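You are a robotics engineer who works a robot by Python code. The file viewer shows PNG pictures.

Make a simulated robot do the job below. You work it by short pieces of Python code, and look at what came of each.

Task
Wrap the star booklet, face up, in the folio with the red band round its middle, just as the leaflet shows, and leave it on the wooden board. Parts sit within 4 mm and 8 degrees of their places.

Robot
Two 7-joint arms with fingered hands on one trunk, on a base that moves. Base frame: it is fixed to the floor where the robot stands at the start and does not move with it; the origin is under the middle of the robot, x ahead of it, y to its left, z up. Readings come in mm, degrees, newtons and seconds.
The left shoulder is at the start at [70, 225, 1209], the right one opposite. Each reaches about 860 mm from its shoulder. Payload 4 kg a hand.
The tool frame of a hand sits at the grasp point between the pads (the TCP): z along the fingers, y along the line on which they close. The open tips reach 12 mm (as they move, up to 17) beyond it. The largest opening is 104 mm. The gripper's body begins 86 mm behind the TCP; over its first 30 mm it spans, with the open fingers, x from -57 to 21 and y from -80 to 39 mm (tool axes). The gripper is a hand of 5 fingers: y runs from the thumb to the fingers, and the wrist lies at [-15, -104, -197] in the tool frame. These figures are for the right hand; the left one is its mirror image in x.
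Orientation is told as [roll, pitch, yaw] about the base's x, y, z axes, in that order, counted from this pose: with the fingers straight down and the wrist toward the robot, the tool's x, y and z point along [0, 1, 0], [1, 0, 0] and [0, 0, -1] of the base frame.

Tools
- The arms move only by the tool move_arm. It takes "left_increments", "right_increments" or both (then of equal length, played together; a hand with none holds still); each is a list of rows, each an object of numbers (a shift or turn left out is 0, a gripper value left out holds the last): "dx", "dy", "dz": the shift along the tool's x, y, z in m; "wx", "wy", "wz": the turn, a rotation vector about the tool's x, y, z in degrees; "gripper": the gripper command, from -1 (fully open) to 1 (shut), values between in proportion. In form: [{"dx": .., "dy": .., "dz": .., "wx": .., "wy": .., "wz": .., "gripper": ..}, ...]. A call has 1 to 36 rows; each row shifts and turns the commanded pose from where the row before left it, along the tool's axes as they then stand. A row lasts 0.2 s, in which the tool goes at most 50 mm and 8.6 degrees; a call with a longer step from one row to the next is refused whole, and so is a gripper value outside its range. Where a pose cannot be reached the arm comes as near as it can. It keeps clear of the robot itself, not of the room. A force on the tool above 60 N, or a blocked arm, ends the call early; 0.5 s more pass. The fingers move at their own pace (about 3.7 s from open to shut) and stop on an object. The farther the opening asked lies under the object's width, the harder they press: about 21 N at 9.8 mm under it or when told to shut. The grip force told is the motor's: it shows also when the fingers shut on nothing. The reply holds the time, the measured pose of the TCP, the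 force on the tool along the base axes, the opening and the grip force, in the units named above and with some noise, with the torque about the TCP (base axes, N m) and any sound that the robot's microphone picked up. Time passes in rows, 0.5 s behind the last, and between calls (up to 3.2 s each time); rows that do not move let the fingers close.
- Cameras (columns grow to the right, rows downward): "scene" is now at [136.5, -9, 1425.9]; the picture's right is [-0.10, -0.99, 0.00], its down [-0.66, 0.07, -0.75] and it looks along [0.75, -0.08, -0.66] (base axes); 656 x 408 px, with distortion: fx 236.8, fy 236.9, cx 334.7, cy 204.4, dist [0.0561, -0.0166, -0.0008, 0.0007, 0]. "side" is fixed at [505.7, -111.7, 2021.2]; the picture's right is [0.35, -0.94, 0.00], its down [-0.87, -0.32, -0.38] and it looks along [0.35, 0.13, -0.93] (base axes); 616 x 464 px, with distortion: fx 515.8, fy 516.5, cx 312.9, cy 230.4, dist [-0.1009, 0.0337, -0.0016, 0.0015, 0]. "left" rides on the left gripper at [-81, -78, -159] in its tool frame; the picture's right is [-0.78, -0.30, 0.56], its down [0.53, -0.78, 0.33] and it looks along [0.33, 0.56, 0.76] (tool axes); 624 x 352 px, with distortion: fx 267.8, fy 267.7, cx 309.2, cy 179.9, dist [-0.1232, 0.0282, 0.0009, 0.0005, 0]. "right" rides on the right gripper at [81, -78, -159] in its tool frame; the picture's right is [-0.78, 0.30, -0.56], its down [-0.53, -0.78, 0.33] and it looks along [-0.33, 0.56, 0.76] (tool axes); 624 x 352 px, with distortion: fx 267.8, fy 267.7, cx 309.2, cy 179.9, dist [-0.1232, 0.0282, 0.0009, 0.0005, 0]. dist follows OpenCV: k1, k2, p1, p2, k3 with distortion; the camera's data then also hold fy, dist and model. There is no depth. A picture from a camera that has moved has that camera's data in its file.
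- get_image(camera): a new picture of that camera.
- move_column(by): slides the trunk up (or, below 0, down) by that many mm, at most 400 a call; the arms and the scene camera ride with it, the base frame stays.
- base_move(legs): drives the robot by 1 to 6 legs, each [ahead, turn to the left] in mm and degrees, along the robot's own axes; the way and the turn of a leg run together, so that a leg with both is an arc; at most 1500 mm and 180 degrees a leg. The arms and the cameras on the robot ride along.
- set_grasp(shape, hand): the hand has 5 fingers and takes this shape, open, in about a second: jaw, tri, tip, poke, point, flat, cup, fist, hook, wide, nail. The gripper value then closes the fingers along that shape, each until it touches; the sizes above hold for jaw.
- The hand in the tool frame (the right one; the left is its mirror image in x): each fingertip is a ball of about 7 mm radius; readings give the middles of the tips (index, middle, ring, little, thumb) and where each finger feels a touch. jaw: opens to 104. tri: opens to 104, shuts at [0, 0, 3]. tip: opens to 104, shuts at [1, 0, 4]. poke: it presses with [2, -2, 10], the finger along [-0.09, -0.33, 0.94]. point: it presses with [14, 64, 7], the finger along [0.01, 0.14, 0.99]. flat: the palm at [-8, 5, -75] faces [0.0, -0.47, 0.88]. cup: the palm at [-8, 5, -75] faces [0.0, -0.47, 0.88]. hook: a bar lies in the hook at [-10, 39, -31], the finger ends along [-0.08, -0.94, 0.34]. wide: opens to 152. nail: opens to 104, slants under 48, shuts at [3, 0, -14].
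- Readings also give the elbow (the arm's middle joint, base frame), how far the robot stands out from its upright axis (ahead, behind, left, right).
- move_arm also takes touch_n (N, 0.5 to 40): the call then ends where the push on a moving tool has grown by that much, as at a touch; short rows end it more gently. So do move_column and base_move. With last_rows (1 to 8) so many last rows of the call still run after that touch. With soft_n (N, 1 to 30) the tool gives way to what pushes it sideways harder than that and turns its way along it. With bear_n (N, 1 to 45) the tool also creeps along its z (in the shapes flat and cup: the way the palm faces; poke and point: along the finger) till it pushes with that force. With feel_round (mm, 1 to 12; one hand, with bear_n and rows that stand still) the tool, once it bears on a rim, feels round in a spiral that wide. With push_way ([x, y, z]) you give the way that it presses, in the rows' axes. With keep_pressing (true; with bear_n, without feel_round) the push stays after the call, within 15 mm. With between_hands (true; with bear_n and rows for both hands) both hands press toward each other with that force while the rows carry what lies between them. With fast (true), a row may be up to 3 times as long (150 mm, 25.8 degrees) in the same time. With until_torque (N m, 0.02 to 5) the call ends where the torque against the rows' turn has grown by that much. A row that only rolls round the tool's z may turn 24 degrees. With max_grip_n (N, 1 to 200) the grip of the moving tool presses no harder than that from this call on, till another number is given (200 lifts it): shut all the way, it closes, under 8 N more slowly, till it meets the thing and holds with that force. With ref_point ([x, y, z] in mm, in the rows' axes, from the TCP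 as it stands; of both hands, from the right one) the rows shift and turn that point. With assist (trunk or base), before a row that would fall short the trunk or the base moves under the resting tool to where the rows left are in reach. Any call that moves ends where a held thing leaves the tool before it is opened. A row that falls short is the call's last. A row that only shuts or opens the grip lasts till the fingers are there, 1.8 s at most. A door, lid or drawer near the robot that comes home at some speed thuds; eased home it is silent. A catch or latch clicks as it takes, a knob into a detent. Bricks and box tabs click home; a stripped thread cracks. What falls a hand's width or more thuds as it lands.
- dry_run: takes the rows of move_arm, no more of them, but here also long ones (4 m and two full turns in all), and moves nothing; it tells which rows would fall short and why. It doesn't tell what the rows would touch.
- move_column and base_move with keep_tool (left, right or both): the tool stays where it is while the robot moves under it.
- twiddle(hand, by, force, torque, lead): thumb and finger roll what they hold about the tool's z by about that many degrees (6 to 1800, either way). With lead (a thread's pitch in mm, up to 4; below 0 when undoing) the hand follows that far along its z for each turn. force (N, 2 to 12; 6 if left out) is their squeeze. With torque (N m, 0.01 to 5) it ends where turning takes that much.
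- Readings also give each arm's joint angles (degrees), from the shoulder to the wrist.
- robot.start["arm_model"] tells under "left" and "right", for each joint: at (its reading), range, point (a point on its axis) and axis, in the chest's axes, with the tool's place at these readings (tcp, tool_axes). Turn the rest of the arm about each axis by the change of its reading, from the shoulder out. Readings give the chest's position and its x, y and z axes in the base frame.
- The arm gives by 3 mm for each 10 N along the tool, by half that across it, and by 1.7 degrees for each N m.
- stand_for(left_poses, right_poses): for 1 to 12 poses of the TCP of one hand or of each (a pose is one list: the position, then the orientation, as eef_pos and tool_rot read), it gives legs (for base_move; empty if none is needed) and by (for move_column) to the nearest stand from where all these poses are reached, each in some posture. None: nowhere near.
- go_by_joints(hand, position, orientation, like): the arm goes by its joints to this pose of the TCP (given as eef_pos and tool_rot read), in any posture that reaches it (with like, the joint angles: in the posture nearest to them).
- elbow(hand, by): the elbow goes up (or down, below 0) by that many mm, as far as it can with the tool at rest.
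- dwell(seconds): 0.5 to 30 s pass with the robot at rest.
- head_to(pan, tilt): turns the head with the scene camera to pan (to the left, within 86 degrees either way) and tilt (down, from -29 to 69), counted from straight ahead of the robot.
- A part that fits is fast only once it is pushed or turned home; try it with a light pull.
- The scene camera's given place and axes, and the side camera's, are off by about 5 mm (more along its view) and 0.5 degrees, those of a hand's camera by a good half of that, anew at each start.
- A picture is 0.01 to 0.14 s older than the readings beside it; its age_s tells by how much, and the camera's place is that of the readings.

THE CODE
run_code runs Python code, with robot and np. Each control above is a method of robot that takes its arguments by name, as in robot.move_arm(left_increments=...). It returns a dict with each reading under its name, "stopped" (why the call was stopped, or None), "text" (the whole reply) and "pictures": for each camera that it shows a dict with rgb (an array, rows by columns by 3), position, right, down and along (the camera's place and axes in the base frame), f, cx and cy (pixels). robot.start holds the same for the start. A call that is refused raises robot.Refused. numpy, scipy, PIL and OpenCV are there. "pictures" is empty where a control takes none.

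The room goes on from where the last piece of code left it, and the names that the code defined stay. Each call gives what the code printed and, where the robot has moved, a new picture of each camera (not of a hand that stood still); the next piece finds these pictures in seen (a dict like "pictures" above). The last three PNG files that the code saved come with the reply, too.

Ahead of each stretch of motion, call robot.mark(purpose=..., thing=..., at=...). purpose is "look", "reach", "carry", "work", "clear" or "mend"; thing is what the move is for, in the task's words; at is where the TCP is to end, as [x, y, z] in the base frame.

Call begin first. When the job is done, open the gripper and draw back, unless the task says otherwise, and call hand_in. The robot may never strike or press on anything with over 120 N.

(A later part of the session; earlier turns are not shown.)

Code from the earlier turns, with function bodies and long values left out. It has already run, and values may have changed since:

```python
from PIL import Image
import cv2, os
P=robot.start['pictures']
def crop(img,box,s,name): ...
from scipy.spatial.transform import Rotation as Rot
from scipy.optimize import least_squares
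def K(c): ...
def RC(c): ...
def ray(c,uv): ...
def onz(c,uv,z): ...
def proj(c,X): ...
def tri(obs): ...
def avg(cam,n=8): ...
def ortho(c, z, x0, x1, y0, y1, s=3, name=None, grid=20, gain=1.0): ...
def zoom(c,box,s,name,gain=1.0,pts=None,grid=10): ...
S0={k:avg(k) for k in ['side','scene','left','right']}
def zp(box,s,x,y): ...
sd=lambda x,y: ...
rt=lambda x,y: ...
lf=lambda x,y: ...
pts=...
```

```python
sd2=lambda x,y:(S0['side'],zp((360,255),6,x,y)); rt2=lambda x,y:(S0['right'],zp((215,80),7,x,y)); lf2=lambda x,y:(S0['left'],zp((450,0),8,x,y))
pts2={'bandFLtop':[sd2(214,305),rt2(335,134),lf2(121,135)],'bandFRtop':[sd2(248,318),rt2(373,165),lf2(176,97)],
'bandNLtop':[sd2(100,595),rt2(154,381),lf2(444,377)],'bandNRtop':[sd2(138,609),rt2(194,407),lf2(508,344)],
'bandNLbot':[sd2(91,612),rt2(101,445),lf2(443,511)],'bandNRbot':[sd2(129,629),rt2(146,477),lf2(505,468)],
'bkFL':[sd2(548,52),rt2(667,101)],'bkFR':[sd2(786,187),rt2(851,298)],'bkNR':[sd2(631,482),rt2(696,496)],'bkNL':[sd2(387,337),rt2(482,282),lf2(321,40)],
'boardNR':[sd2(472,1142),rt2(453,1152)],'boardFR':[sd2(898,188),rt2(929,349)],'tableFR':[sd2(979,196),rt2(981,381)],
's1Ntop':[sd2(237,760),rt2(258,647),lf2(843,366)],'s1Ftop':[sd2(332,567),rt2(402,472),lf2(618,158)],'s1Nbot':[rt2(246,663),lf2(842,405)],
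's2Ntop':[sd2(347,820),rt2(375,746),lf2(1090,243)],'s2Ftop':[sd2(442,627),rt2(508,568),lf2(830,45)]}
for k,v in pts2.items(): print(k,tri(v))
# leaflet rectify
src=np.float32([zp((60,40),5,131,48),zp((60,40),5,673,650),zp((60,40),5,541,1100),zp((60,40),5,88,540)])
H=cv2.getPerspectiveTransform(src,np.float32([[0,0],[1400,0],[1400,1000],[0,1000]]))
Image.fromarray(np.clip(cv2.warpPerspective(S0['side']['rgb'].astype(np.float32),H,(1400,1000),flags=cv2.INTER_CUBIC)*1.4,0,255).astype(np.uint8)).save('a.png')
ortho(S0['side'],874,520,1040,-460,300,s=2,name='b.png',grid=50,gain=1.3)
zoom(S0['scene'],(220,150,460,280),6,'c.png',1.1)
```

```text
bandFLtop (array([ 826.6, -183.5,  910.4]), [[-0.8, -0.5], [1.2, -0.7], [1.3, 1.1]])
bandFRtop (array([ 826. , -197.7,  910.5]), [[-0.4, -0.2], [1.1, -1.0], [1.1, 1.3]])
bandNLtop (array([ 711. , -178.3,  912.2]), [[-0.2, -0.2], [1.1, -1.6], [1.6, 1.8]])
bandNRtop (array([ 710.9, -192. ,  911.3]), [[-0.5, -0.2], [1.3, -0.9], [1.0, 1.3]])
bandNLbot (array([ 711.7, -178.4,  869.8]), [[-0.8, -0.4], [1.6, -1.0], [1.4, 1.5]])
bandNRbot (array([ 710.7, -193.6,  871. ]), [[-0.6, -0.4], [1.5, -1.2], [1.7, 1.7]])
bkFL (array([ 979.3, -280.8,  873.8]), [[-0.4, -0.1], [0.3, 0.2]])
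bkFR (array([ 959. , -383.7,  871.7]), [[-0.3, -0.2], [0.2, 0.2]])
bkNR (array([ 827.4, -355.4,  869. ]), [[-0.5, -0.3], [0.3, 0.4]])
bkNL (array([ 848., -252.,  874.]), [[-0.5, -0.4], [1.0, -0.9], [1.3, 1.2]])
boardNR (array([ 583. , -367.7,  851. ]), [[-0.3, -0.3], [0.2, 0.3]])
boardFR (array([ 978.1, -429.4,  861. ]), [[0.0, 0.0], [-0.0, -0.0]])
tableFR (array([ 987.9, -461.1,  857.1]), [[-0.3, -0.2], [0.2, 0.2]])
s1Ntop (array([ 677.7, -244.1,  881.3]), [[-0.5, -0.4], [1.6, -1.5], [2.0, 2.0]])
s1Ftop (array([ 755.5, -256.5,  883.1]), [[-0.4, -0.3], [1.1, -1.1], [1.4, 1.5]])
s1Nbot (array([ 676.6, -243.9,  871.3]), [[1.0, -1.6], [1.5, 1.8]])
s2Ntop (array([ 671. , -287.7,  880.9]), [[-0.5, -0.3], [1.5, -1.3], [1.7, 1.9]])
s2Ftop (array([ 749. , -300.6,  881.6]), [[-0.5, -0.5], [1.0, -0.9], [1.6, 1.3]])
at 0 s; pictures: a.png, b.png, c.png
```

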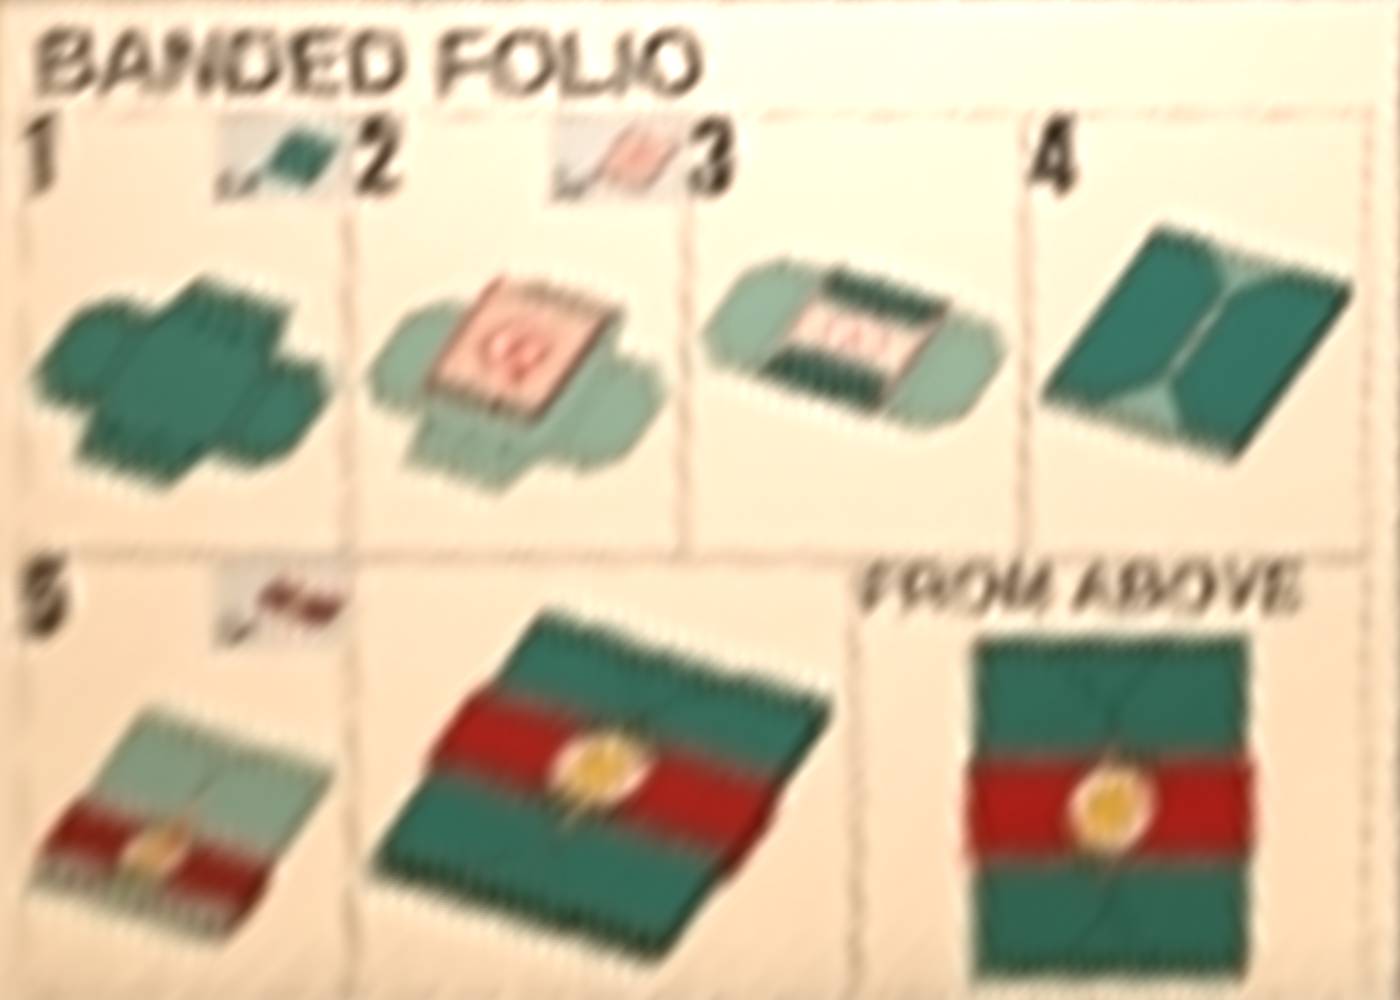

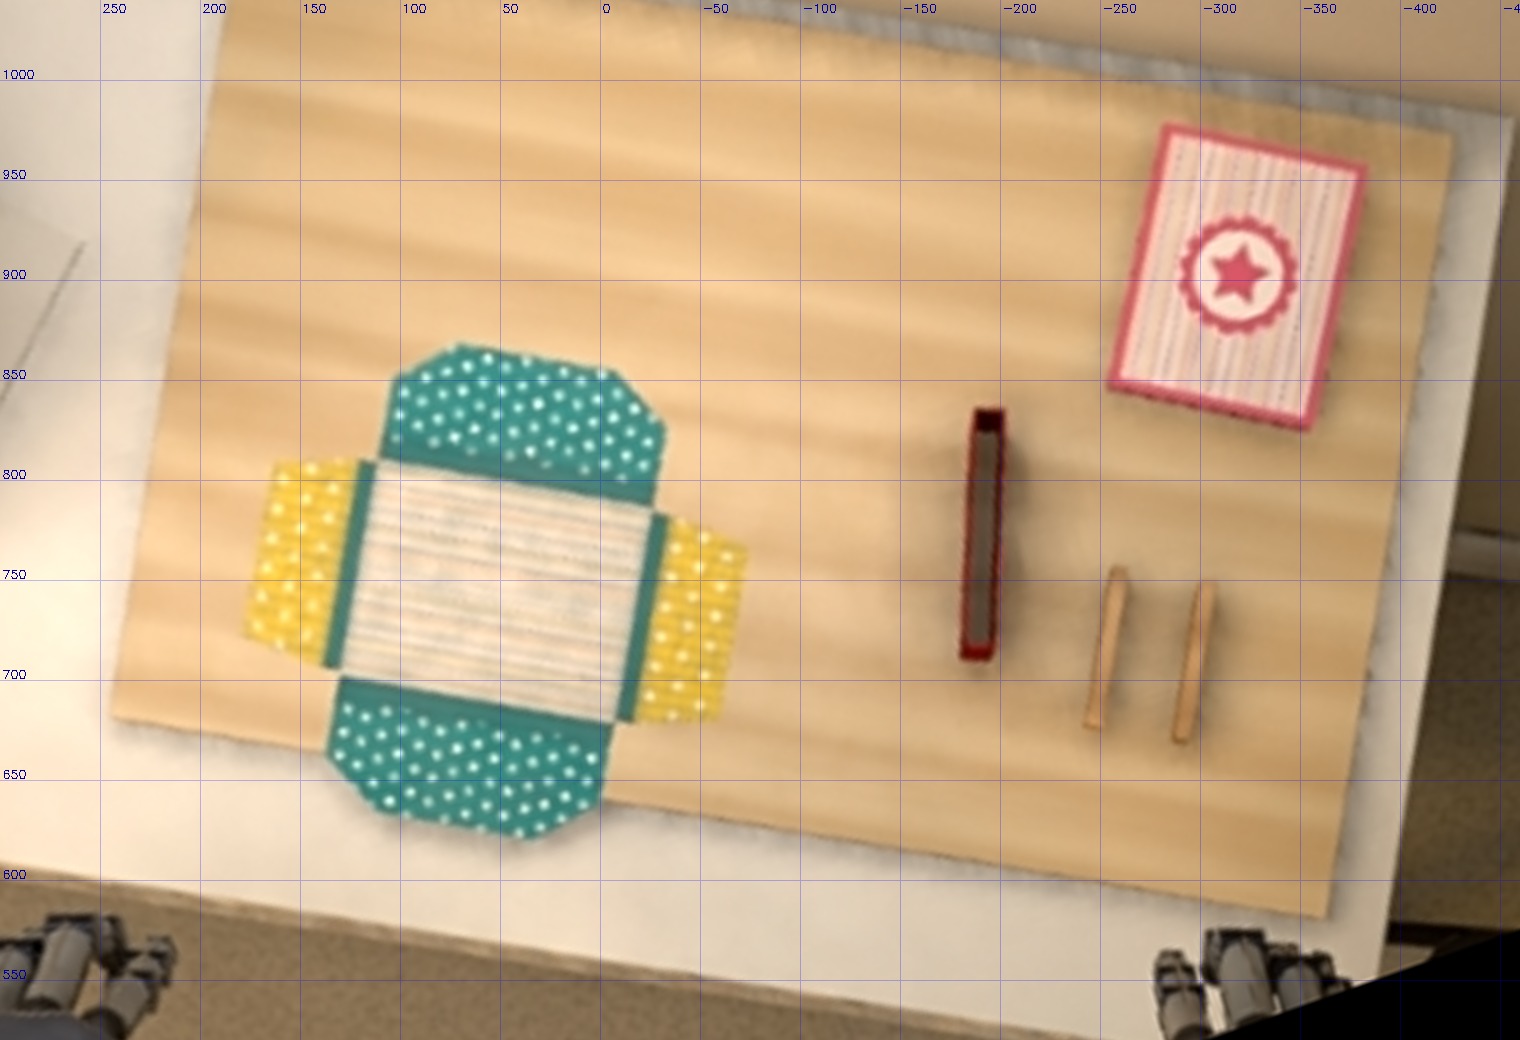

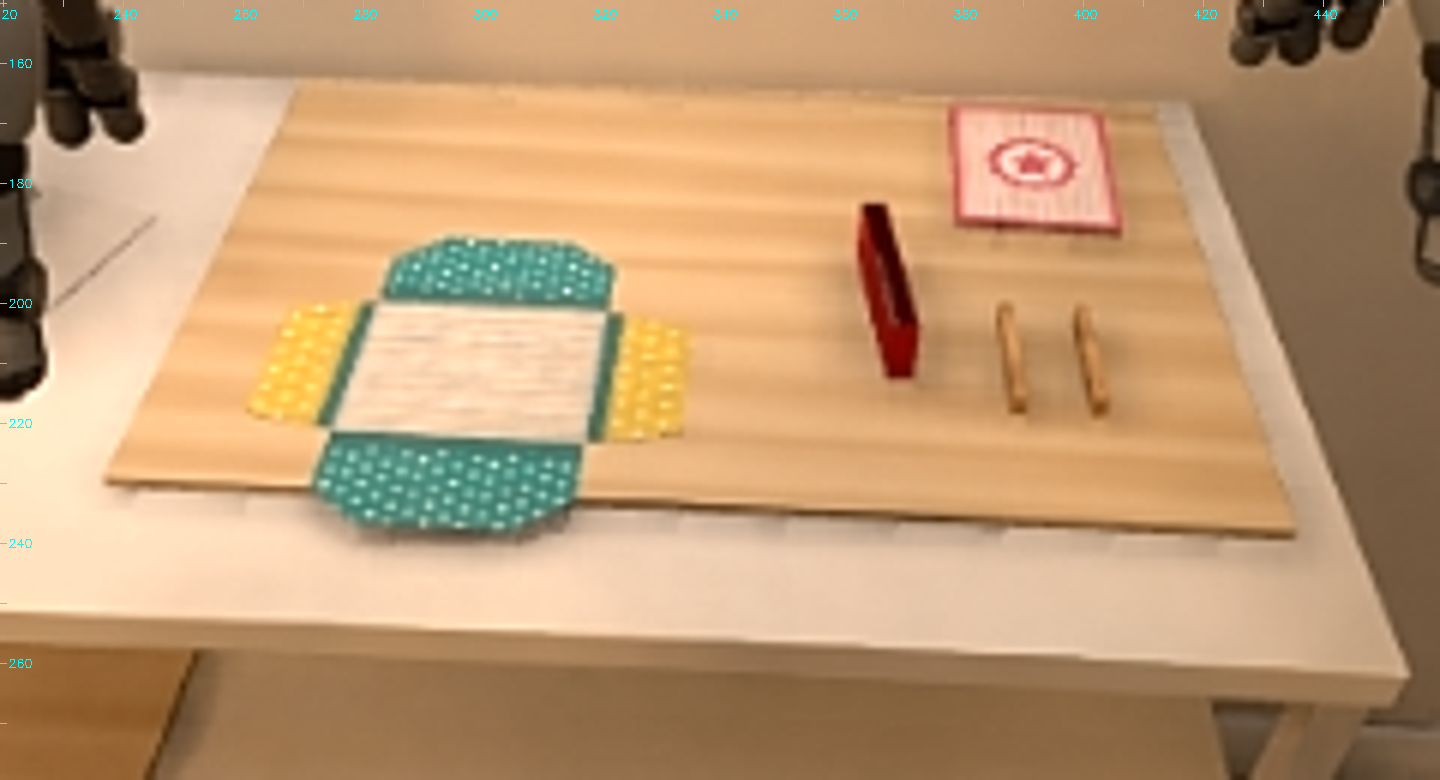

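```python
def Rtool(rot):
    return Rot.from_euler('xyz',rot,degrees=True).as_matrix()@np.array([[0,1,0],[1,0,0],[0,0,-1.]]).T
st=robot.start
def tipsW(r,h):
    return np.array(r[h+'_eef_pos'])+np.array(r[h+'_fingertips'])@Rtool(r[h+'_tool_rot']).T
zoom(S0['right'],(240,110,440,345),5,'a.png',2.5,pts=tipsW(st,'right'))
zoom(S0['left'],(190,110,390,345),5,'b.png',2.5,pts=tipsW(st,'left'))
zoom(S0['scene'],(410,50,570,210),7,'c.png',1.8,pts=tipsW(st,'right'))
print(onz(S0['right'],[(10,302),(50,306),(80,322),(97,350)],250),onz(S0['right'],[(10,302),(50,306),(80,322),(97,350)],150))
print(onz(S0['left'],[(492,350),(520,325),(570,314),(620,322)],250))
```

```text
[[ 248.6301945    90.7906544   250.        ]
 [ 271.78515946    1.34849902  250.        ]
 [ 261.84288505  -94.61067353  250.        ]
 [ 210.00172696 -180.53214177  250.        ]] [[ 234.37086807  114.24465884  150.        ]
 [ 259.6522877    16.58851179  150.        ]
 [ 248.7969566   -88.18314791  150.        ]
 [ 192.19492441 -181.99528272  150.        ]]
[[ 249.10129649  153.81078358  250.        ]
 [ 284.85024402   42.08159687  250.        ]
 [ 265.00228467  -93.28364924  250.        ]
 [ 214.04588738 -179.24883388  250.        ]]
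at 0 s; pictures: a.png, b.png, c.png
```

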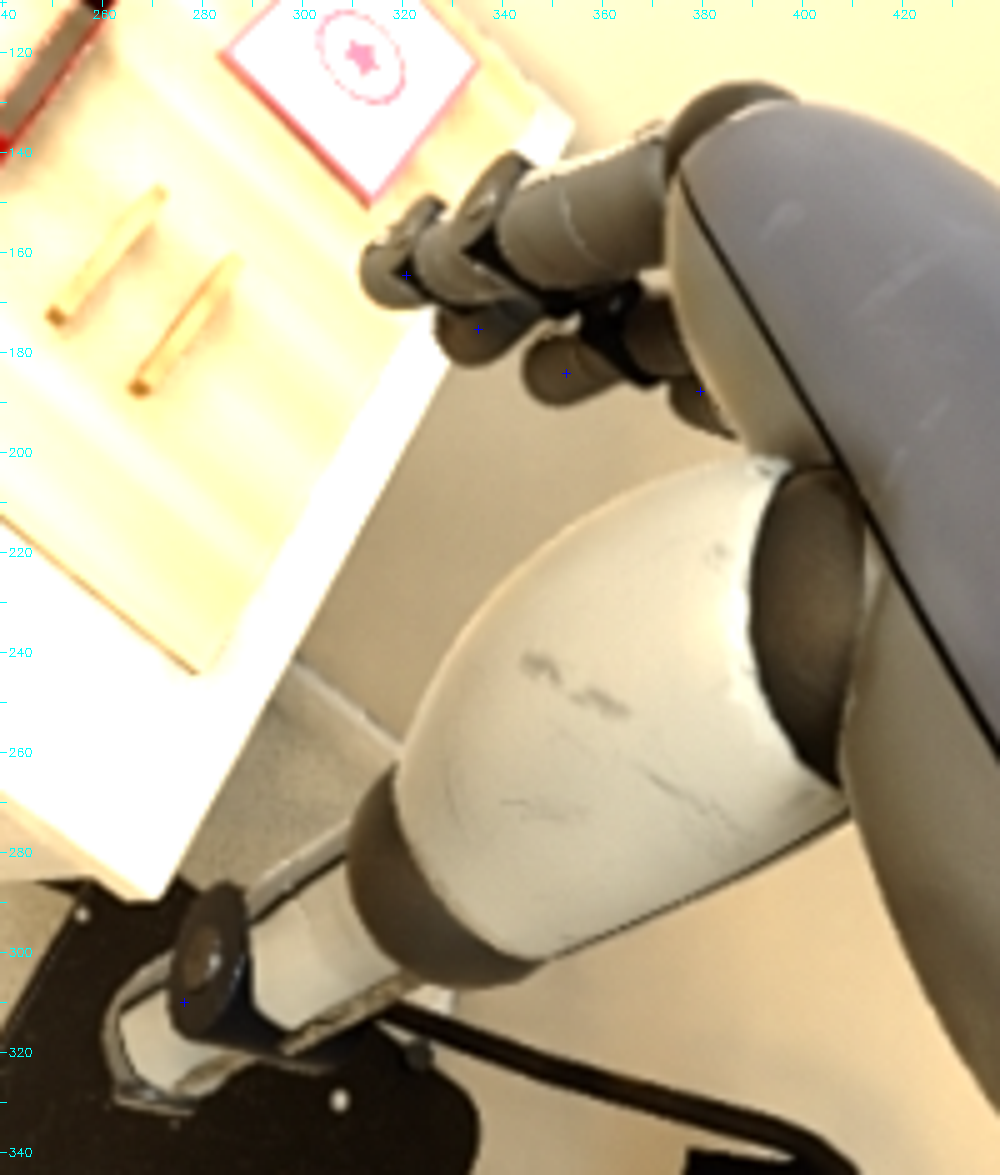

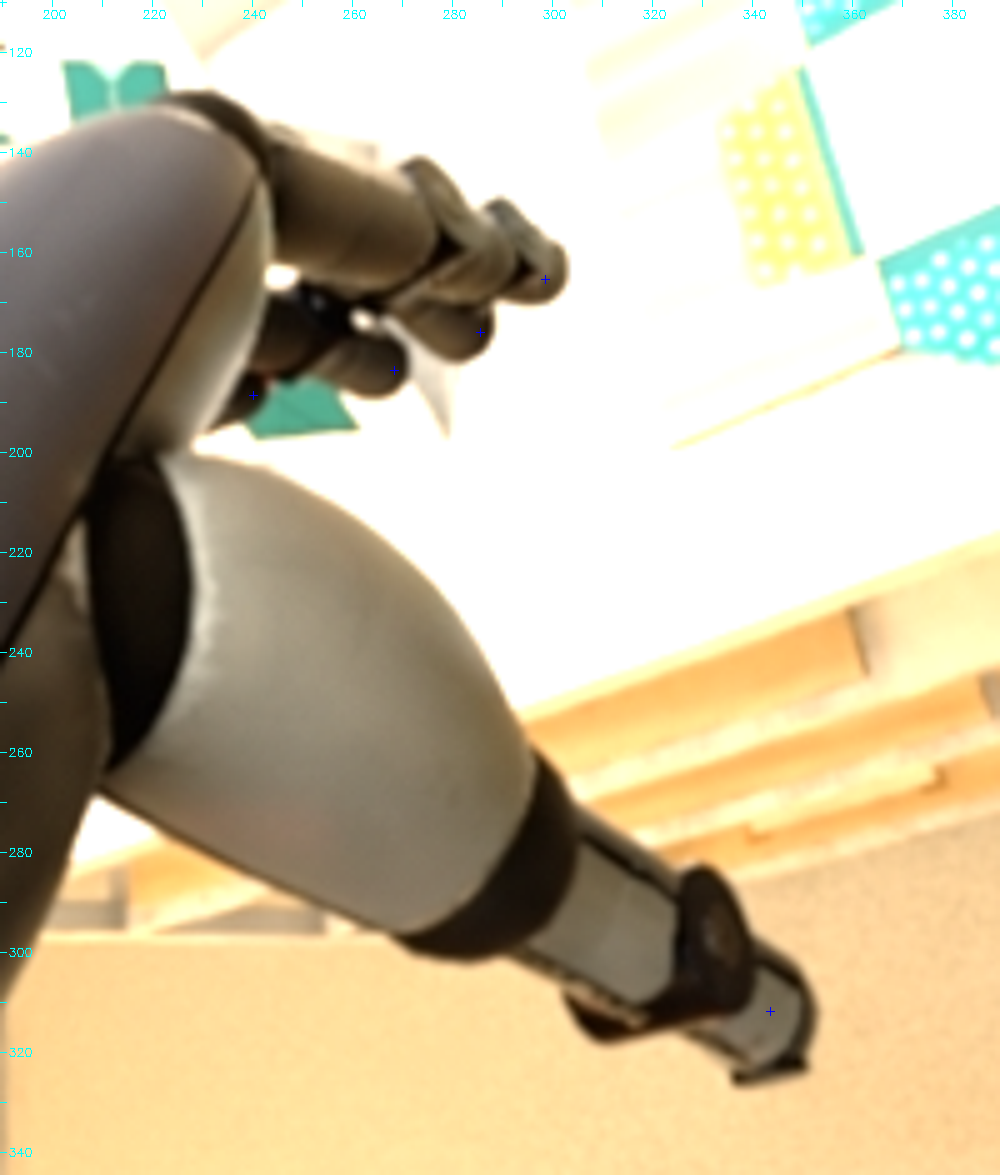

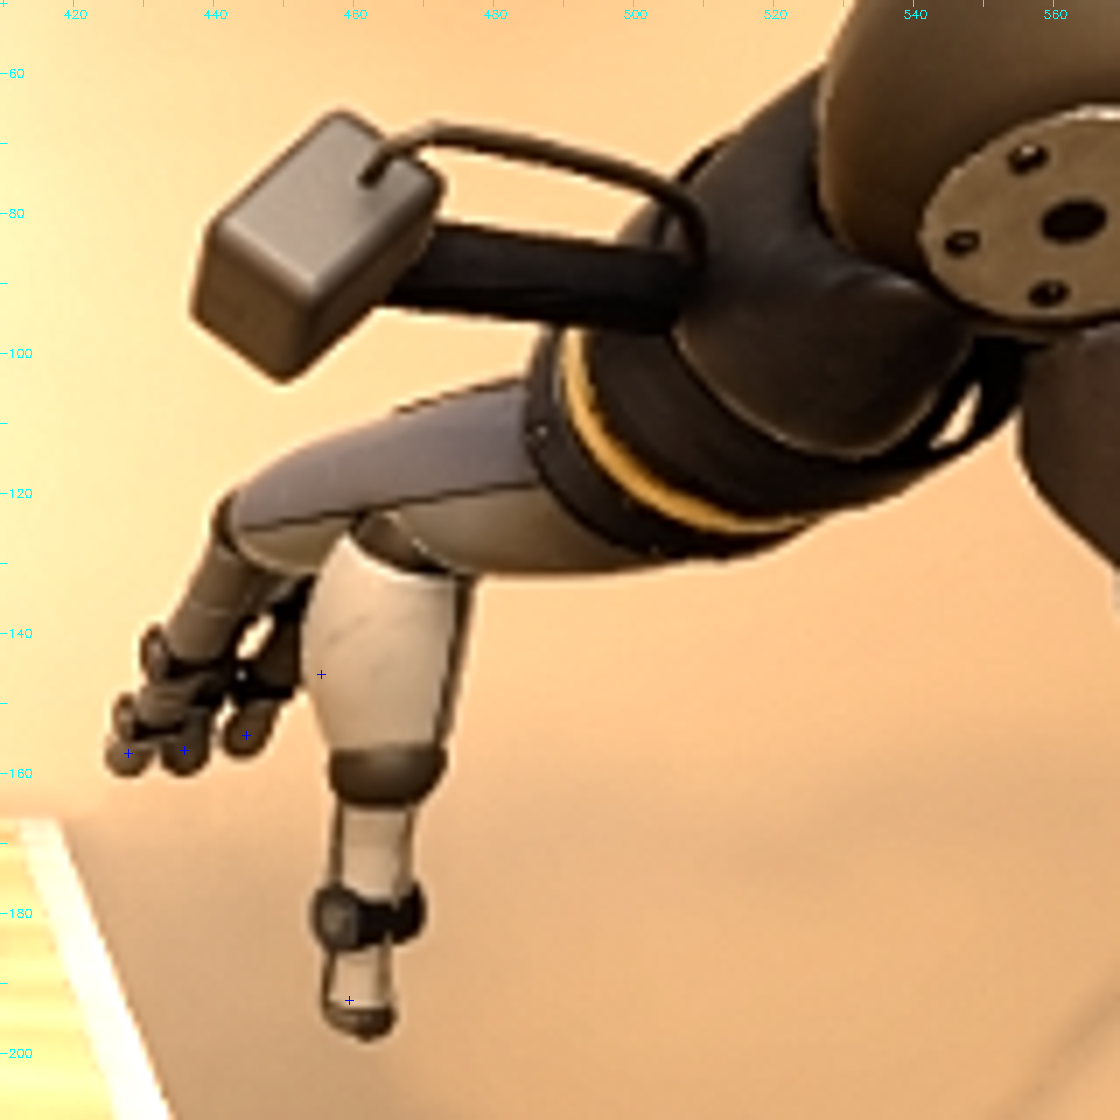

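```python
a=zoom(S0['left'],(300,275,365,335),10,'a.png',2.5,pts=tipsW(st,'left'))
b=zoom(S0['right'],(250,275,315,335),10,'a.png',4,pts=tipsW(st,'right'))
Image.fromarray(np.hstack([a,b])).save('a.png')
zoom(S0['scene'],(170,110,270,225),9,'b.png',2.0,pts=tipsW(st,'left'))
zoom(S0['side'],(40,325,220,464),7,'c.png',2.0,pts=tipsW(st,'left'))
AM=robot.start['arm_model']
def fk(h,q,links=False):
    m=AM[h]; R=np.eye(3); t=np.zeros(3); L=[]
    for i in range(7):
        ax=np.array(m['axis'][i]); ax=ax/np.linalg.norm(ax); p=np.array(m['point'][i])
        L.append(R@p+t)
        Ri=Rot.from_rotvec(ax*np.radians(q[i]-m['at'][i])).as_matrix()
        t=t+R@(p-Ri@p); R=R@Ri
    TA=Rot.from_matrix(np.array(m['tool_axes']).T).as_matrix()
    if links: return R@np.array(m['tcp'])+t,R@TA,np.array(L)
    return R@np.array(m['tcp'])+t,R@TA
def Rz(a): return Rot.from_euler('z',a,degrees=True).as_matrix()
def ik(h,p,R,base,q0=None,w=0.02):
    # base = x,y,heading,chestz
    B=Rz(base[2]); p=B.T@(np.array(p,float)-[base[0],base[1],base[3]]); R=B.T@R
    rg=np.array(AM[h]['range']); q0=np.array(AM[h]['at'] if q0 is None else q0,float)
    def f(q):
        a,b=fk(h,q); return np.r_[a-p,Rot.from_matrix(b@R.T).as_rotvec()*300,w*(q-q0)]
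    s=least_squares(f,np.clip(q0,rg[:,0]+1.1,rg[:,1]-1.1),bounds=(rg[:,0]+1,rg[:,1]-1))
    return s.x,np.linalg.norm(s.fun[:6])
for h in ['left','right']:
    c=S0[h]; R=Rtool(st[h+'_tool_rot']); p=np.array(st[h+'_eef_pos'])
    print(h,R.T@(c['position']-p),(RC(c)@R).round(4))
```

```text
left [ -80.5  -78.6 -159.2] [[-0.7762 -0.2958  0.5568]
 [ 0.5349 -0.7764  0.3332]
 [ 0.3337  0.5565  0.7609]]
right [  81.08296754  -79.94212272 -159.14175879] [[-0.7771  0.2978 -0.5545]
 [-0.535  -0.7768  0.3324]
 [-0.3318  0.5549  0.7629]]
at 0 s; pictures: a.png, b.png, c.png
```

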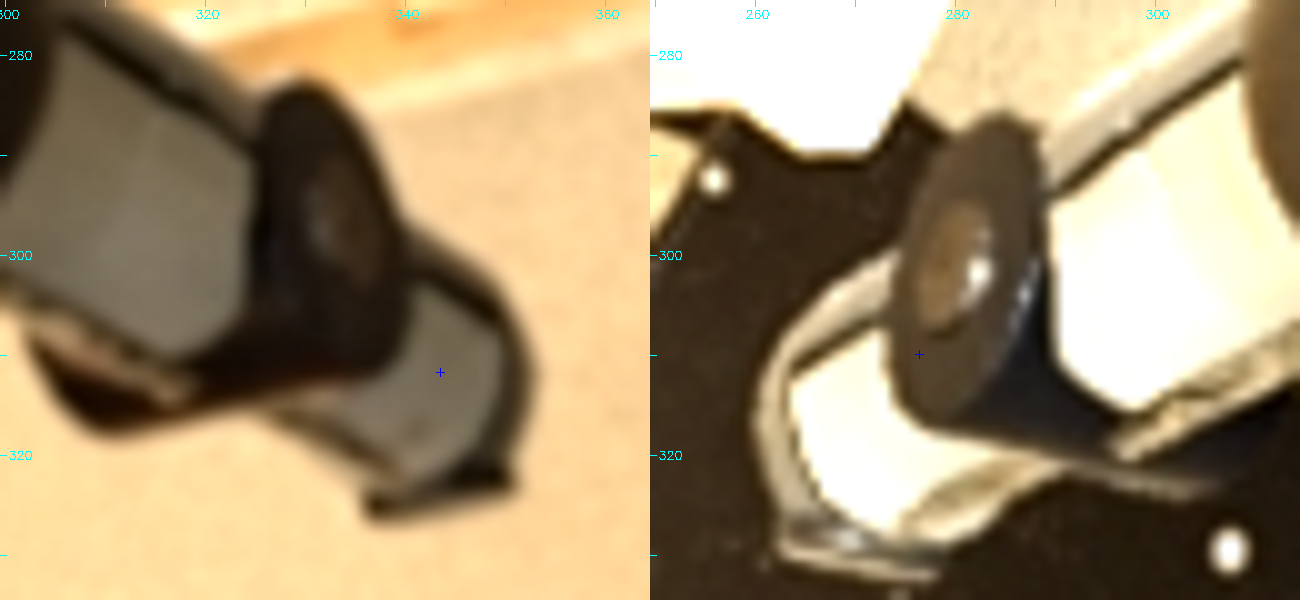

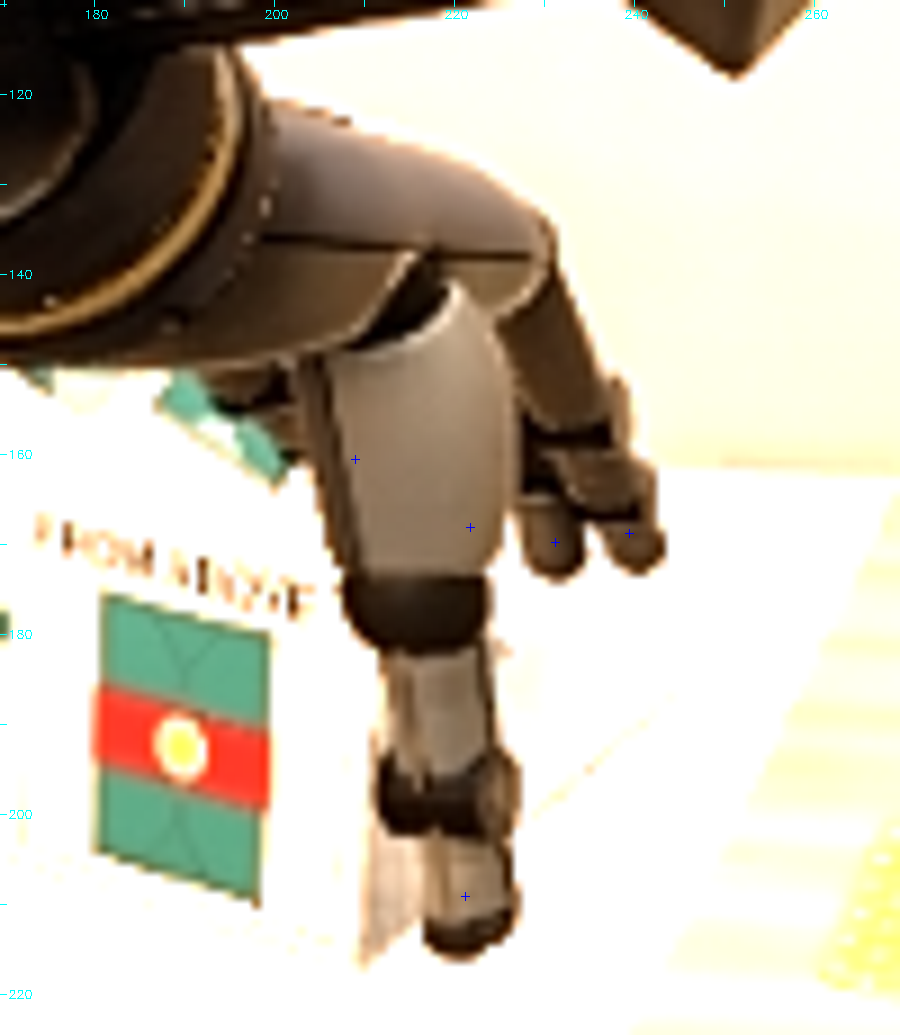

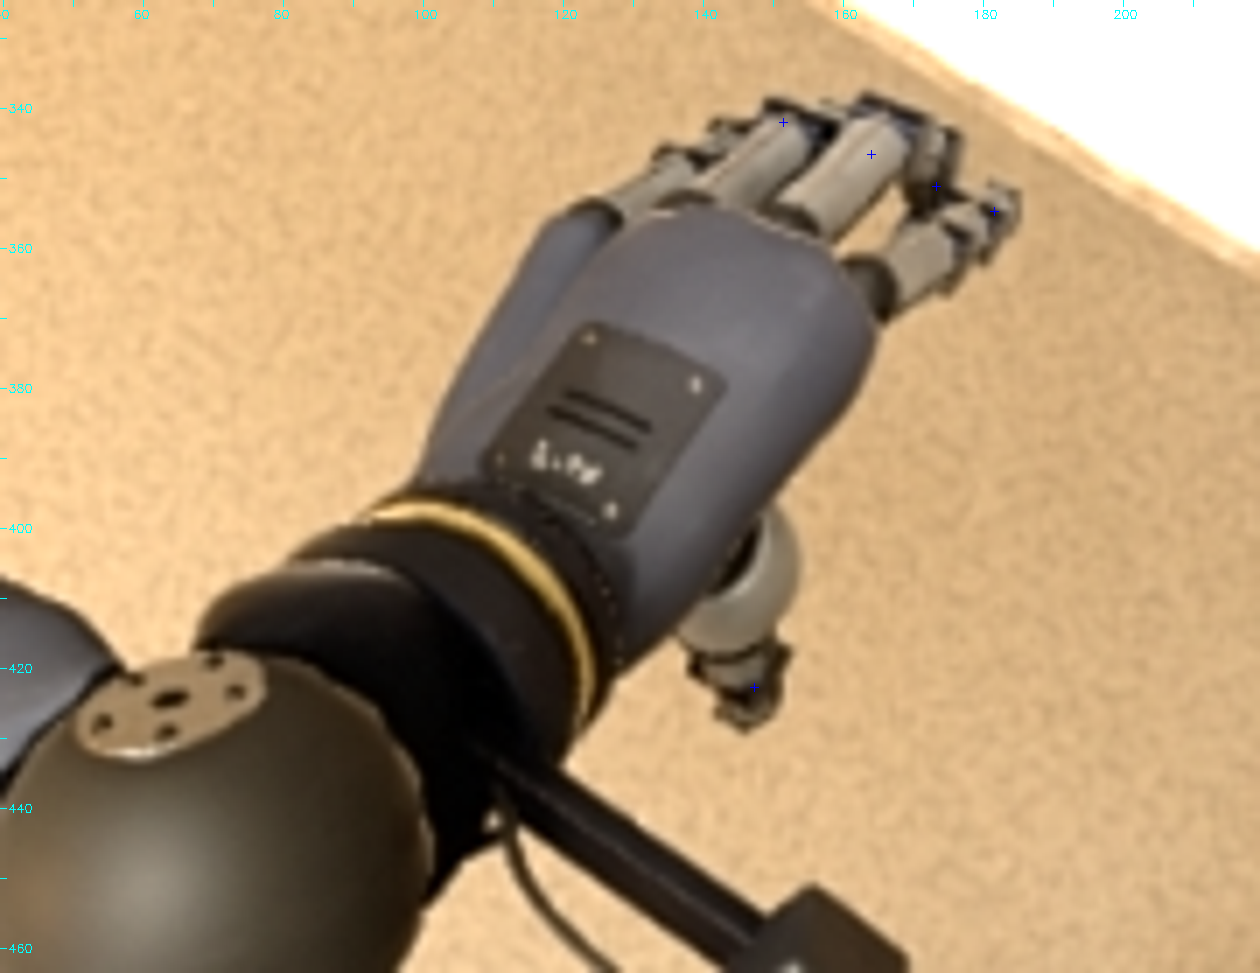

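```python
rs=[robot.get_image(camera='right') for i in range(6)]
print(rs[0].keys()); print(rs[0]['text'][:600])
for r in rs: print(r.get('right_eef_pos'),r.get('right_tool_rot'),r['pictures']['right']['position'],r['pictures']['right']['along'],r.get('right_ft_force'))
print('leaf BR',tri([(S0['side'],zp((60,40),5,541,1100)),(S0['scene'],zp((170,110),9,362,968))]))
print('leaf TR',tri([(S0['side'],zp((60,40),5,673,650)),(S0['left'],(204,84))]))
print('leaf TL',tri([(S0['side'],zp((60,40),5,131,48)),(S0['left'],(120,132))]))
c=S0['left'];R=Rtool(st['left_tool_rot']);p=np.array(st['left_eef_pos'])
for zz in (0,4,8): print(zz,((onz(c,[(336.3,326),(351,323.3)],p[2]-zz)-p)@R).round(1))
for base in [(235,0,0,1210),(235,0,0,1130),(235,0,0,1080),(235,0,5,1130)]:
    print(base)
    for pp,rot in [((893,-316,880),(0,0,78)),((893,-316,940),(0,0,78)),((744,54,880),(0,0,-9.6))]:
        q,e=ik('right',pp,Rtool(rot),base); print('  ',q.round(0),round(e,1),(fk('right',q,True)[2][3]+[base[0],base[1],base[3]]).round(0))
print(robot.stand_for(right_poses=[[893,-316,880,0,0,78],[893,-316,940,0,0,78],[744,54,880,0,0,-9.6]])['text'])
```

```text
dict_keys(['stopped', 'text', 'taken', 'pictures'])
taken
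None None [ 403.9 -164.6 1338.9] [ 0.5543 -0.3341 -0.7623] None
None None [ 403.9 -164.6 1338.9] [ 0.5543 -0.3341 -0.7623] None
None None [ 403.9 -164.6 1338.9] [ 0.5543 -0.3341 -0.7623] None
None None [ 403.9 -164.6 1338.9] [ 0.5543 -0.3341 -0.7623] None
None None [ 403.9 -164.6 1338.9] [ 0.5543 -0.3341 -0.7623] None
None None [ 403.9 -164.6 1338.9] [ 0.5543 -0.3341 -0.7623] None
leaf BR (array([757.4, 353.8, 856.2]), [[0.6, 0.1], [-0.5, 0.0]])
leaf TR (array([ 884.8,  280.6, 1130.5]), [[-0.1, 0.0], [0.1, -0.1]])
leaf TL (array([1076.4,  646. , 1134.4]), [[0.3, 0.0], [-0.2, 0.2]])
0 [[  7.2 -65.    0. ]
 [ -2.9 -66.8   0. ]]
4 [[  9.4 -64.7   4. ]
 [ -0.9 -66.5   4. ]]
8 [[ 11.6 -64.4   8. ]
 [  1.  -66.2   8. ]]
(235, 0, 0, 1210)
   [  76.   22. -146.    3. -163.  -84. -108.] 49.5 [ 602. -336. 1116.]
   [ 110.   46. -146.   96. -117.    3. -171.] 178.9 [ 533. -454. 1278.]
   [  57.    7.  -78.   96. -160.   99.  -94.] 0.0 [ 584. -246. 1035.]
(235, 0, 0, 1130)
   [ 113.   46. -146.   98. -116.    5. -171.] 183.7 [ 528. -456. 1208.]
   [ 121.   47. -146.  103. -111.   11. -171.] 198.5 [ 513. -458. 1237.]
   [  65.    6.  -74.  101. -151.  107.  -94.] 0.0 [ 607. -242.  997.]
(235, 0, 0, 1080)
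   [ 120.   47. -146.  102. -112.   10. -171.] 196.0 [ 516. -458. 1182.]
   [ 128.   47. -146.  105. -106.   15. -171.] 211.3 [ 500. -458. 1210.]
   [  71.    5.  -71.  101. -146.  111.  -95.] 0.0 [ 619. -237.  978.]
(235, 0, 5, 1130)
   [ 114.   54. -146.  100. -118.    9. -171.] 184.3 [ 497. -485. 1198.]
   [ 123.   55. -146.  105. -112.   16. -171.] 199.8 [ 482. -487. 1225.]
   [  64.   12.  -72.  105. -151.  110.  -93.] 0.0 [ 601. -275.  992.]
legs: [[0.0, -33.7], [270.4, 0.0], [0.0, 63.7]]
by: 0.0
at 0 s; pictures: scene, side
```

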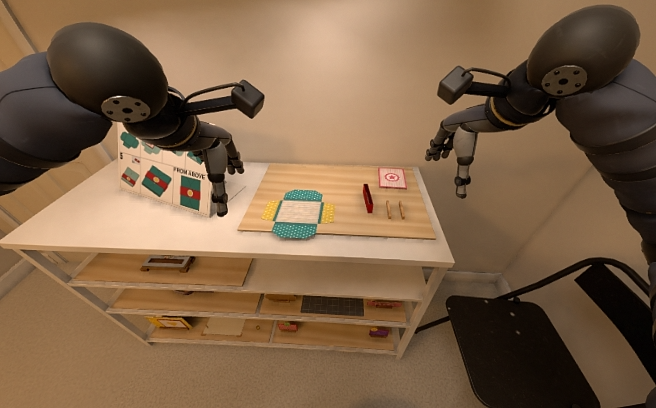

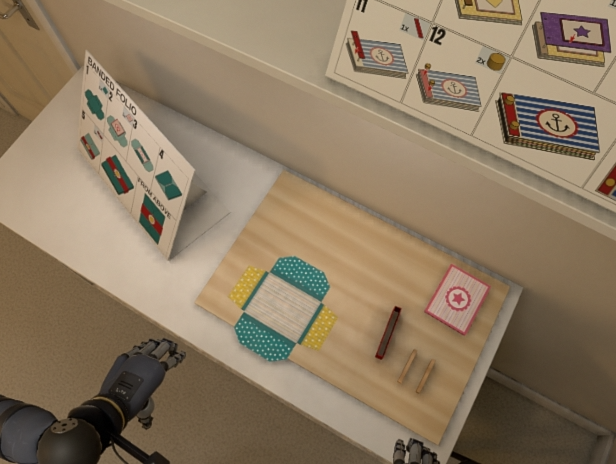

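```python
qn={'right':np.array([70,30,-60,100,50,-95,60.]),'left':np.array([70,30,-60,100,50,-95,60.])}
def Rp(yaw,pitch=0,roll=0):
    # yaw: heading of tool y; pitch>0: fingers point forward (wrist lower); roll about heading axis
    return Rz(yaw)@Rot.from_euler('x',roll,degrees=True).as_matrix()@Rot.from_euler('y',-pitch,degrees=True).as_matrix()@Rtool((0,0,0))
def show(h,p,R,base,q0=None):
    q,e=ik(h,p,R,base,qn[h] if q0 is None else q0); L=fk(h,q,True)[2]@Rz(base[2]).T+[base[0],base[1],base[3]]
    print('  ',h,np.round(p),q.round(0),'err',round(e,1),'elb',L[3].round(0),'wr',L[5].round(0)); return q
for base in [(240,0,0,1210),(240,0,0,1150),(240,0,0,1110),(240,10,5,1150)]:
    print(base)
    for h,pp,R in [('right',(893,-316,880),Rp(78)),('right',(893,-316,940),Rp(78)),('right',(744,54,880),Rp(-9.6)),('right',(728,-45,875),Rp(80,20)),('right',(744,40,885),Rp(80,0)),('left',(762,152,875),Rp(-100,20)),('left',(744,54,890),Rp(-70,0)),('right',(850,35,875),Rp(-10,-15)),('right',(650,70,875),Rp(-10,25)),('left',(650,70,875),Rp(-10,25)),('left',(850,35,875),Rp(-10,-15))]:
        show(h,pp,R,base)
```

```text
(240, 0, 0, 1210)
   right [ 893 -316  880] [ 63.  29. -36.  34.  82. -87. -85.] err 0.1 elb [ 579. -375. 1090.] wr [ 886. -421. 1077.]
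   right [ 893 -316  940] [ 66.  32. -37.  41.  83. -91. -78.] err 0.0 elb [ 579. -388. 1108.] wr [ 886. -421. 1137.]
   right [744  54 880] [  58.    7.  -79.   97.   21. -100.   88.] err 0.0 elb [ 591. -248. 1038.] wr [ 638.   57. 1077.]
   right [728 -45 875] [ 31.  34. -41.  99.  85. -59. -48.] err 0.0 elb [ 470. -397.  977.] wr [ 714. -211. 1025.]
   right [744  40 885] [ 55.  20. -64.  91.  70. -66. -22.] err 0.0 elb [ 573. -323. 1036.] wr [ 741.  -65. 1082.]
   left [762 152 875] [ 37.  28. -25.  74.  94. -92. -80.] err 0.0 elb [503. 373. 986.] wr [ 806.  313. 1024.]
   left [744  54 890] [ 52.  35. -62. 102.  70. -63. -16.] err 0.0 elb [ 536.  402. 1046.] wr [ 722.  157. 1087.]
   right [850  35 875] [ 65.   2. -71.  64.  40. -86.  66.] err 0.0 elb [ 613. -220. 1078.] wr [ 798.   29. 1093.]
   right [650  70 875] [  38.    2.  -89.  109.  -26. -114.   86.] err 0.0 elb [ 512. -216.  949.] wr [ 472.   86. 1010.]
   left [650  70 875] [ 40.  41. -90. 135. -22. -85.  84.] err 0.0 elb [ 477.  426. 1008.] wr [ 477.  116. 1010.]
   left [850  35 875] [ 64.  15. -69.  74.  47. -79.  44.] err 0.0 elb [ 603.  295. 1074.] wr [ 803.   58. 1092.]
(240, 0, 0, 1150)
   right [ 893 -316  880] [ 66.  32. -37.  41.  83. -91. -78.] err 0.0 elb [ 579. -388. 1048.] wr [ 886. -421. 1077.]
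   right [ 893 -316  940] [ 71.  33. -36.  44.  83. -96. -74.] err 0.0 elb [ 584. -393. 1072.] wr [ 886. -421. 1137.]
   right [744  54 880] [  64.    7.  -76.  101.   27. -106.   87.] err 0.0 elb [ 607. -245. 1008.] wr [ 638.   57. 1077.]
   right [728 -45 875] [ 36.  35. -39. 105.  85. -63. -39.] err 0.0 elb [ 487. -403.  935.] wr [ 714. -211. 1025.]
   right [744  40 885] [ 59.  20. -60.  94.  72. -73. -18.] err 0.0 elb [ 586. -321.  996.] wr [ 741.  -65. 1082.]
   left [762 152 875] [ 41.  29. -23.  79.  96. -96. -72.] err 0.0 elb [514. 378. 940.] wr [ 806.  313. 1024.]
   left [744  54 890] [ 56.  35. -57. 105.  73. -71. -12.] err 0.0 elb [ 548.  400. 1003.] wr [ 722.  157. 1087.]
   right [850  35 875] [ 70.   3. -68.  68.  43. -92.  66.] err 0.0 elb [ 623. -223. 1045.] wr [ 798.   29. 1093.]
   right [650  70 875] [  29.   -3.  -76.  115.  -38. -114.   67.] err 0.0 elb [ 474. -189.  866.] wr [ 472.   86. 1010.]
   left [650  70 875] [ 45.  40. -85. 142. -13. -92.  79.] err 0.0 elb [499. 422. 964.] wr [ 477.  116. 1010.]
   left [850  35 875] [ 68.  16. -66.  78.  50. -86.  44.] err 0.0 elb [ 613.  298. 1039.] wr [ 803.   58. 1092.]
(240, 0, 0, 1110)
   right [ 893 -316  880] [ 69.  32. -36.  43.  83. -95. -75.] err 0.0 elb [ 581. -392. 1023.] wr [ 886. -421. 1077.]
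   right [ 893 -316  940] [ 75.  32. -36.  43.  83. -99. -72.] err 0.0 elb [ 589. -392. 1052.] wr [ 886. -421. 1137.]
   right [744  54 880] [  68.    6.  -73.  102.   31. -109.   86.] err 0.0 elb [ 617. -241.  990.] wr [ 638.   57. 1077.]
   right [728 -45 875] [ 40.  35. -38. 107.  86. -66. -35.] err 0.0 elb [ 500. -403.  906.] wr [ 714. -211. 1025.]
   right [744  40 885] [ 62.  19. -58.  95.  74. -77. -16.] err 0.0 elb [ 595. -317.  971.] wr [ 741.  -65. 1082.]
   left [762 152 875] [ 43.  29. -21.  82.  97. -99. -66.] err 0.0 elb [524. 379. 911.] wr [ 806.  313. 1025.]
   left [744  54 890] [ 59.  34. -54. 106.  75. -76. -10.] err 0.0 elb [558. 396. 975.] wr [ 722.  157. 1087.]
   right [850  35 875] [ 74.   3. -67.  69.  45. -96.  66.] err 0.0 elb [ 629. -223. 1025.] wr [ 798.   29. 1093.]
   right [650  70 875] [  96.  -10. -113.  118.   44. -114.  138.] err 0.0 elb [ 630. -148. 1138.] wr [ 472.   86. 1010.]
   left [650  70 875] [ 43.  35. -75. 143.  -7. -97.  71.] err 17.3 elb [506. 400. 909.] wr [ 490.  104. 1003.]
   left [850  35 875] [ 72.  16. -65.  78.  53. -90.  44.] err 0.0 elb [ 619.  297. 1018.] wr [ 803.   58. 1092.]
(240, 10, 5, 1150)
   right [ 893 -316  880] [ 61.  41. -33.  48.  85. -92. -77.] err 0.0 elb [ 579. -394. 1039.] wr [ 886. -421. 1077.]
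   right [ 893 -316  940] [ 66.  42. -33.  50.  86. -97. -72.] err 0.0 elb [ 585. -398. 1063.] wr [ 886. -421. 1137.]
   right [744  54 880] [  62.   14.  -74.  107.   27. -108.   88.] err 0.0 elb [ 623. -244. 1003.] wr [ 638.   57. 1077.]
   right [728 -45 875] [ 30.  42. -33. 109.  87. -61. -39.] err 0.0 elb [ 489. -407.  940.] wr [ 714. -211. 1025.]
   right [744  40 885] [ 57.  28. -58. 100.  73. -72. -15.] err 0.0 elb [ 597. -327.  997.] wr [ 741.  -65. 1082.]
   left [762 152 875] [ 46.  22. -29.  74.  94. -96. -73.] err 0.0 elb [512. 377. 946.] wr [ 806.  313. 1024.]
   left [744  54 890] [ 58.  26. -59.  99.  72. -72. -14.] err 0.0 elb [ 541.  394. 1000.] wr [ 722.  157. 1087.]
   right [850  35 875] [ 68.  12. -67.  76.  44. -94.  69.] err 0.0 elb [ 639. -232. 1037.] wr [ 798.   29. 1093.]
   right [650  70 875] [  24.    1.  -71.  120.  -43. -114.   63.] err 0.0 elb [ 469. -182.  852.] wr [ 472.   86. 1010.]
   left [650  70 875] [ 48.  33. -87. 138. -11. -91.  77.] err 0.0 elb [489. 422. 958.] wr [ 477.  116. 1010.]
   left [850  35 875] [ 70.   7. -68.  70.  50. -84.  41.] err 0.0 elb [ 600.  288. 1045.] wr [ 803.   58. 1092.]
at 0 s; pictures: none, as the robot has not moved
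```

```python
LAST={'r':robot.start}
def brief(r,hs=('left','right')):
    LAST['r']=r
    print('t',r.get('time_s'),'stopped',r['stopped'], {k:v for k,v in r.items() if k not in robot.start and k not in('taken',)})
    for h in hs:
        if h+'_eef_pos' in r:
            print(' ',h,r[h+'_eef_pos'],r[h+'_tool_rot'],'F',r[h+'_ft_force'],'T',r[h+'_ft_torque'],'w',r[h+'_grip_width'],'gf',r[h+'_grip_force'],r[h+'_shape'])
            print('    q',r[h+'_joint angles'],'elb',r[h+'_elbow'],'tips',r[h+'_fingertips'])
robot.mark(purpose='reach',thing='star booklet',at=[893,-316,880])
r=robot.set_grasp(shape='wide',hand='right'); brief(r,['right'])
q,e=ik('right',(635,-316,1020),Rp(78),(0,0,0,1210),np.array([72,42,-38,50,84,-92,-70.])); print(q,e)
r=robot.go_by_joints(hand='right',position=[635,-316,1020],orientation=[0,0,78],like=[float(x) for x in q]); brief(r,['right'])
```

```text
t 0.9 stopped None {}
  right [483.7, -246.2, 1180.0] [-0.1, 0.0, -0.1] F [0.8, 0.1, 0.2] T [0.0, -0.01, 0.01] w 150.4 gf 0.0 wide
    q [77.6, 52.2, -39.2, 120.3, -111.1, 110.1, -128.7] elb [280.5, -478.7, 1177.6] tips [[5.7, 82.2, -14.0], [-11.4, 81.5, -11.1], [-28.9, 79.1, -13.7], [-45.1, 74.2, -33.2], [-0.3, -82.6, -13.5]]
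[ 69.95264723  37.11462747 -38.67956875  52.44146062  88.06652165
 -96.58451783 -68.31953414] 0.0005736807436163348
t 7.1 stopped None {}
  right [633.8, -315.7, 1019.5] [-0.2, 0.1, 78.0] F [-0.3, -0.2, 0.0] T [-0.03, -0.02, 0.02] w 151.9 gf 0.1 wide
    q [69.9, 37.2, -38.5, 52.9, 88.0, -96.7, -68.0] elb [326.8, -416.5, 1130.3] tips [[5.7, 82.2, -14.0], [-10.4, 82.9, -14.2], [-28.2, 83.8, -16.8], [-45.7, 77.6, -38.2], [-0.3, -83.9, -14.4]]
at 7 s; pictures: scene, right, side
```

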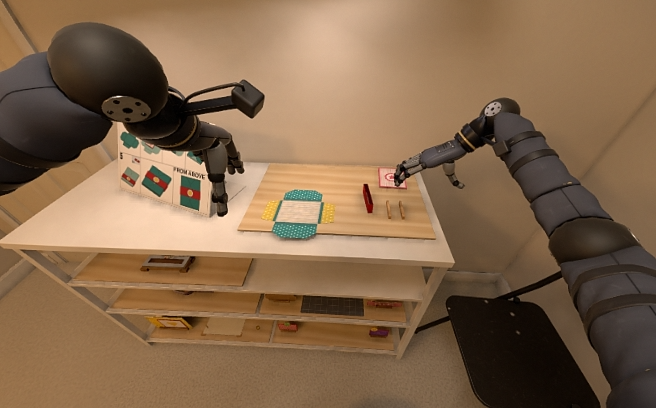

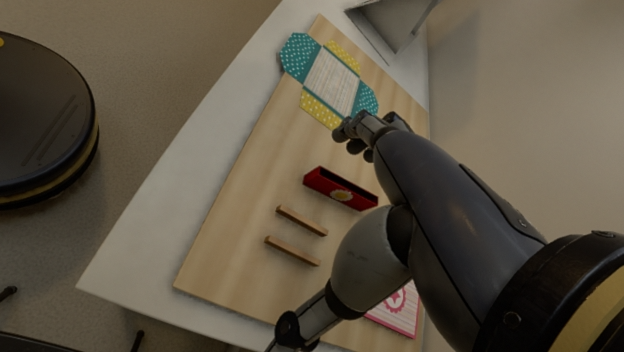

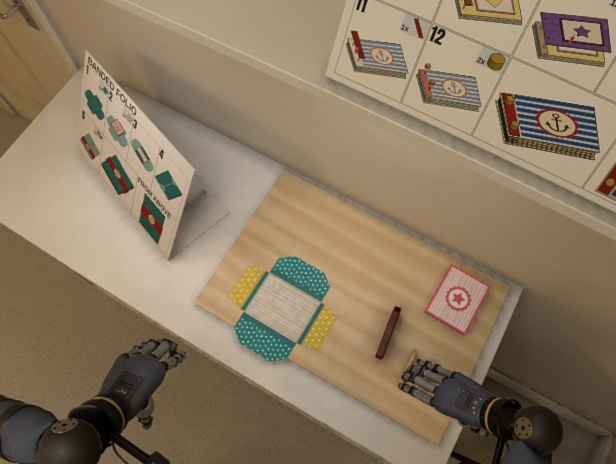

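```python
S1={k:avg(k) for k in ['side','scene','right']}; R1=LAST['r']
zoom(S1['right'],(255,155,390,275),9,'a.png',2.0)
zoom(S1['right'],(265,5,400,140),8,'b.png',2.0)
zoom(S1['right'],(160,240,440,352),5,'c.png',2.0)
print(R1['text'])
```

```text
time_s: 7.1
left_eef_pos: [490.4, 140.1, 1172.1]
left_tool_rot: [0.0, 0.0, 0.0]
left_ft_force: [0.1, -0.7, 0.0]
left_ft_torque: [0.02, 0.01, 0.0]
left_grip_width: 103.6
left_grip_force: 0.0
left_shape: jaw
left_fingertips: [[-5.2, 58.5, 2.6], [10.8, 58.8, 4.3], [27.1, 59.7, 0.1], [43.6, 57.8, -18.5], [0.0, -58.9, 1.5]]
left_joint angles: [96.2, 42.2, -65.4, 118.9, 71.5, -102.9, 69.7]
left_elbow: [323.0, 434.7, 1243.5]
right_eef_pos: [633.8, -315.7, 1019.5]
right_tool_rot: [-0.2, 0.1, 78.0]
right_ft_force: [-0.3, -0.2, 0.0]
right_ft_torque: [-0.03, -0.02, 0.02]
right_grip_width: 151.9
right_grip_force: 0.1
right_shape: wide
right_fingertips: [[5.7, 82.2, -14.0], [-10.4, 82.9, -14.2], [-28.2, 83.8, -16.8], [-45.7, 77.6, -38.2], [-0.3, -83.9, -14.4]]
right_joint angles: [69.9, 37.2, -38.5, 52.9, 88.0, -96.7, -68.0]
right_elbow: [326.8, -416.5, 1130.3]
trunk travel left (down, up): [-704.0, 236.0]
robot x, y, heading: [0.7, -2.1, 0.1]
stands out: [705.0, 270.0, 507.0, 492.0]
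chest position: [-0.8, 0.1, 1209.9]
chest axes: [[1.0, 0.0, -0.0002], [0.0, 1.0, 0.0], [0.0002, 0.0, 1.0]]
head pan, tilt: [-5.9, 41.4]
at 7 s; pictures: a.png, b.png, c.png
```

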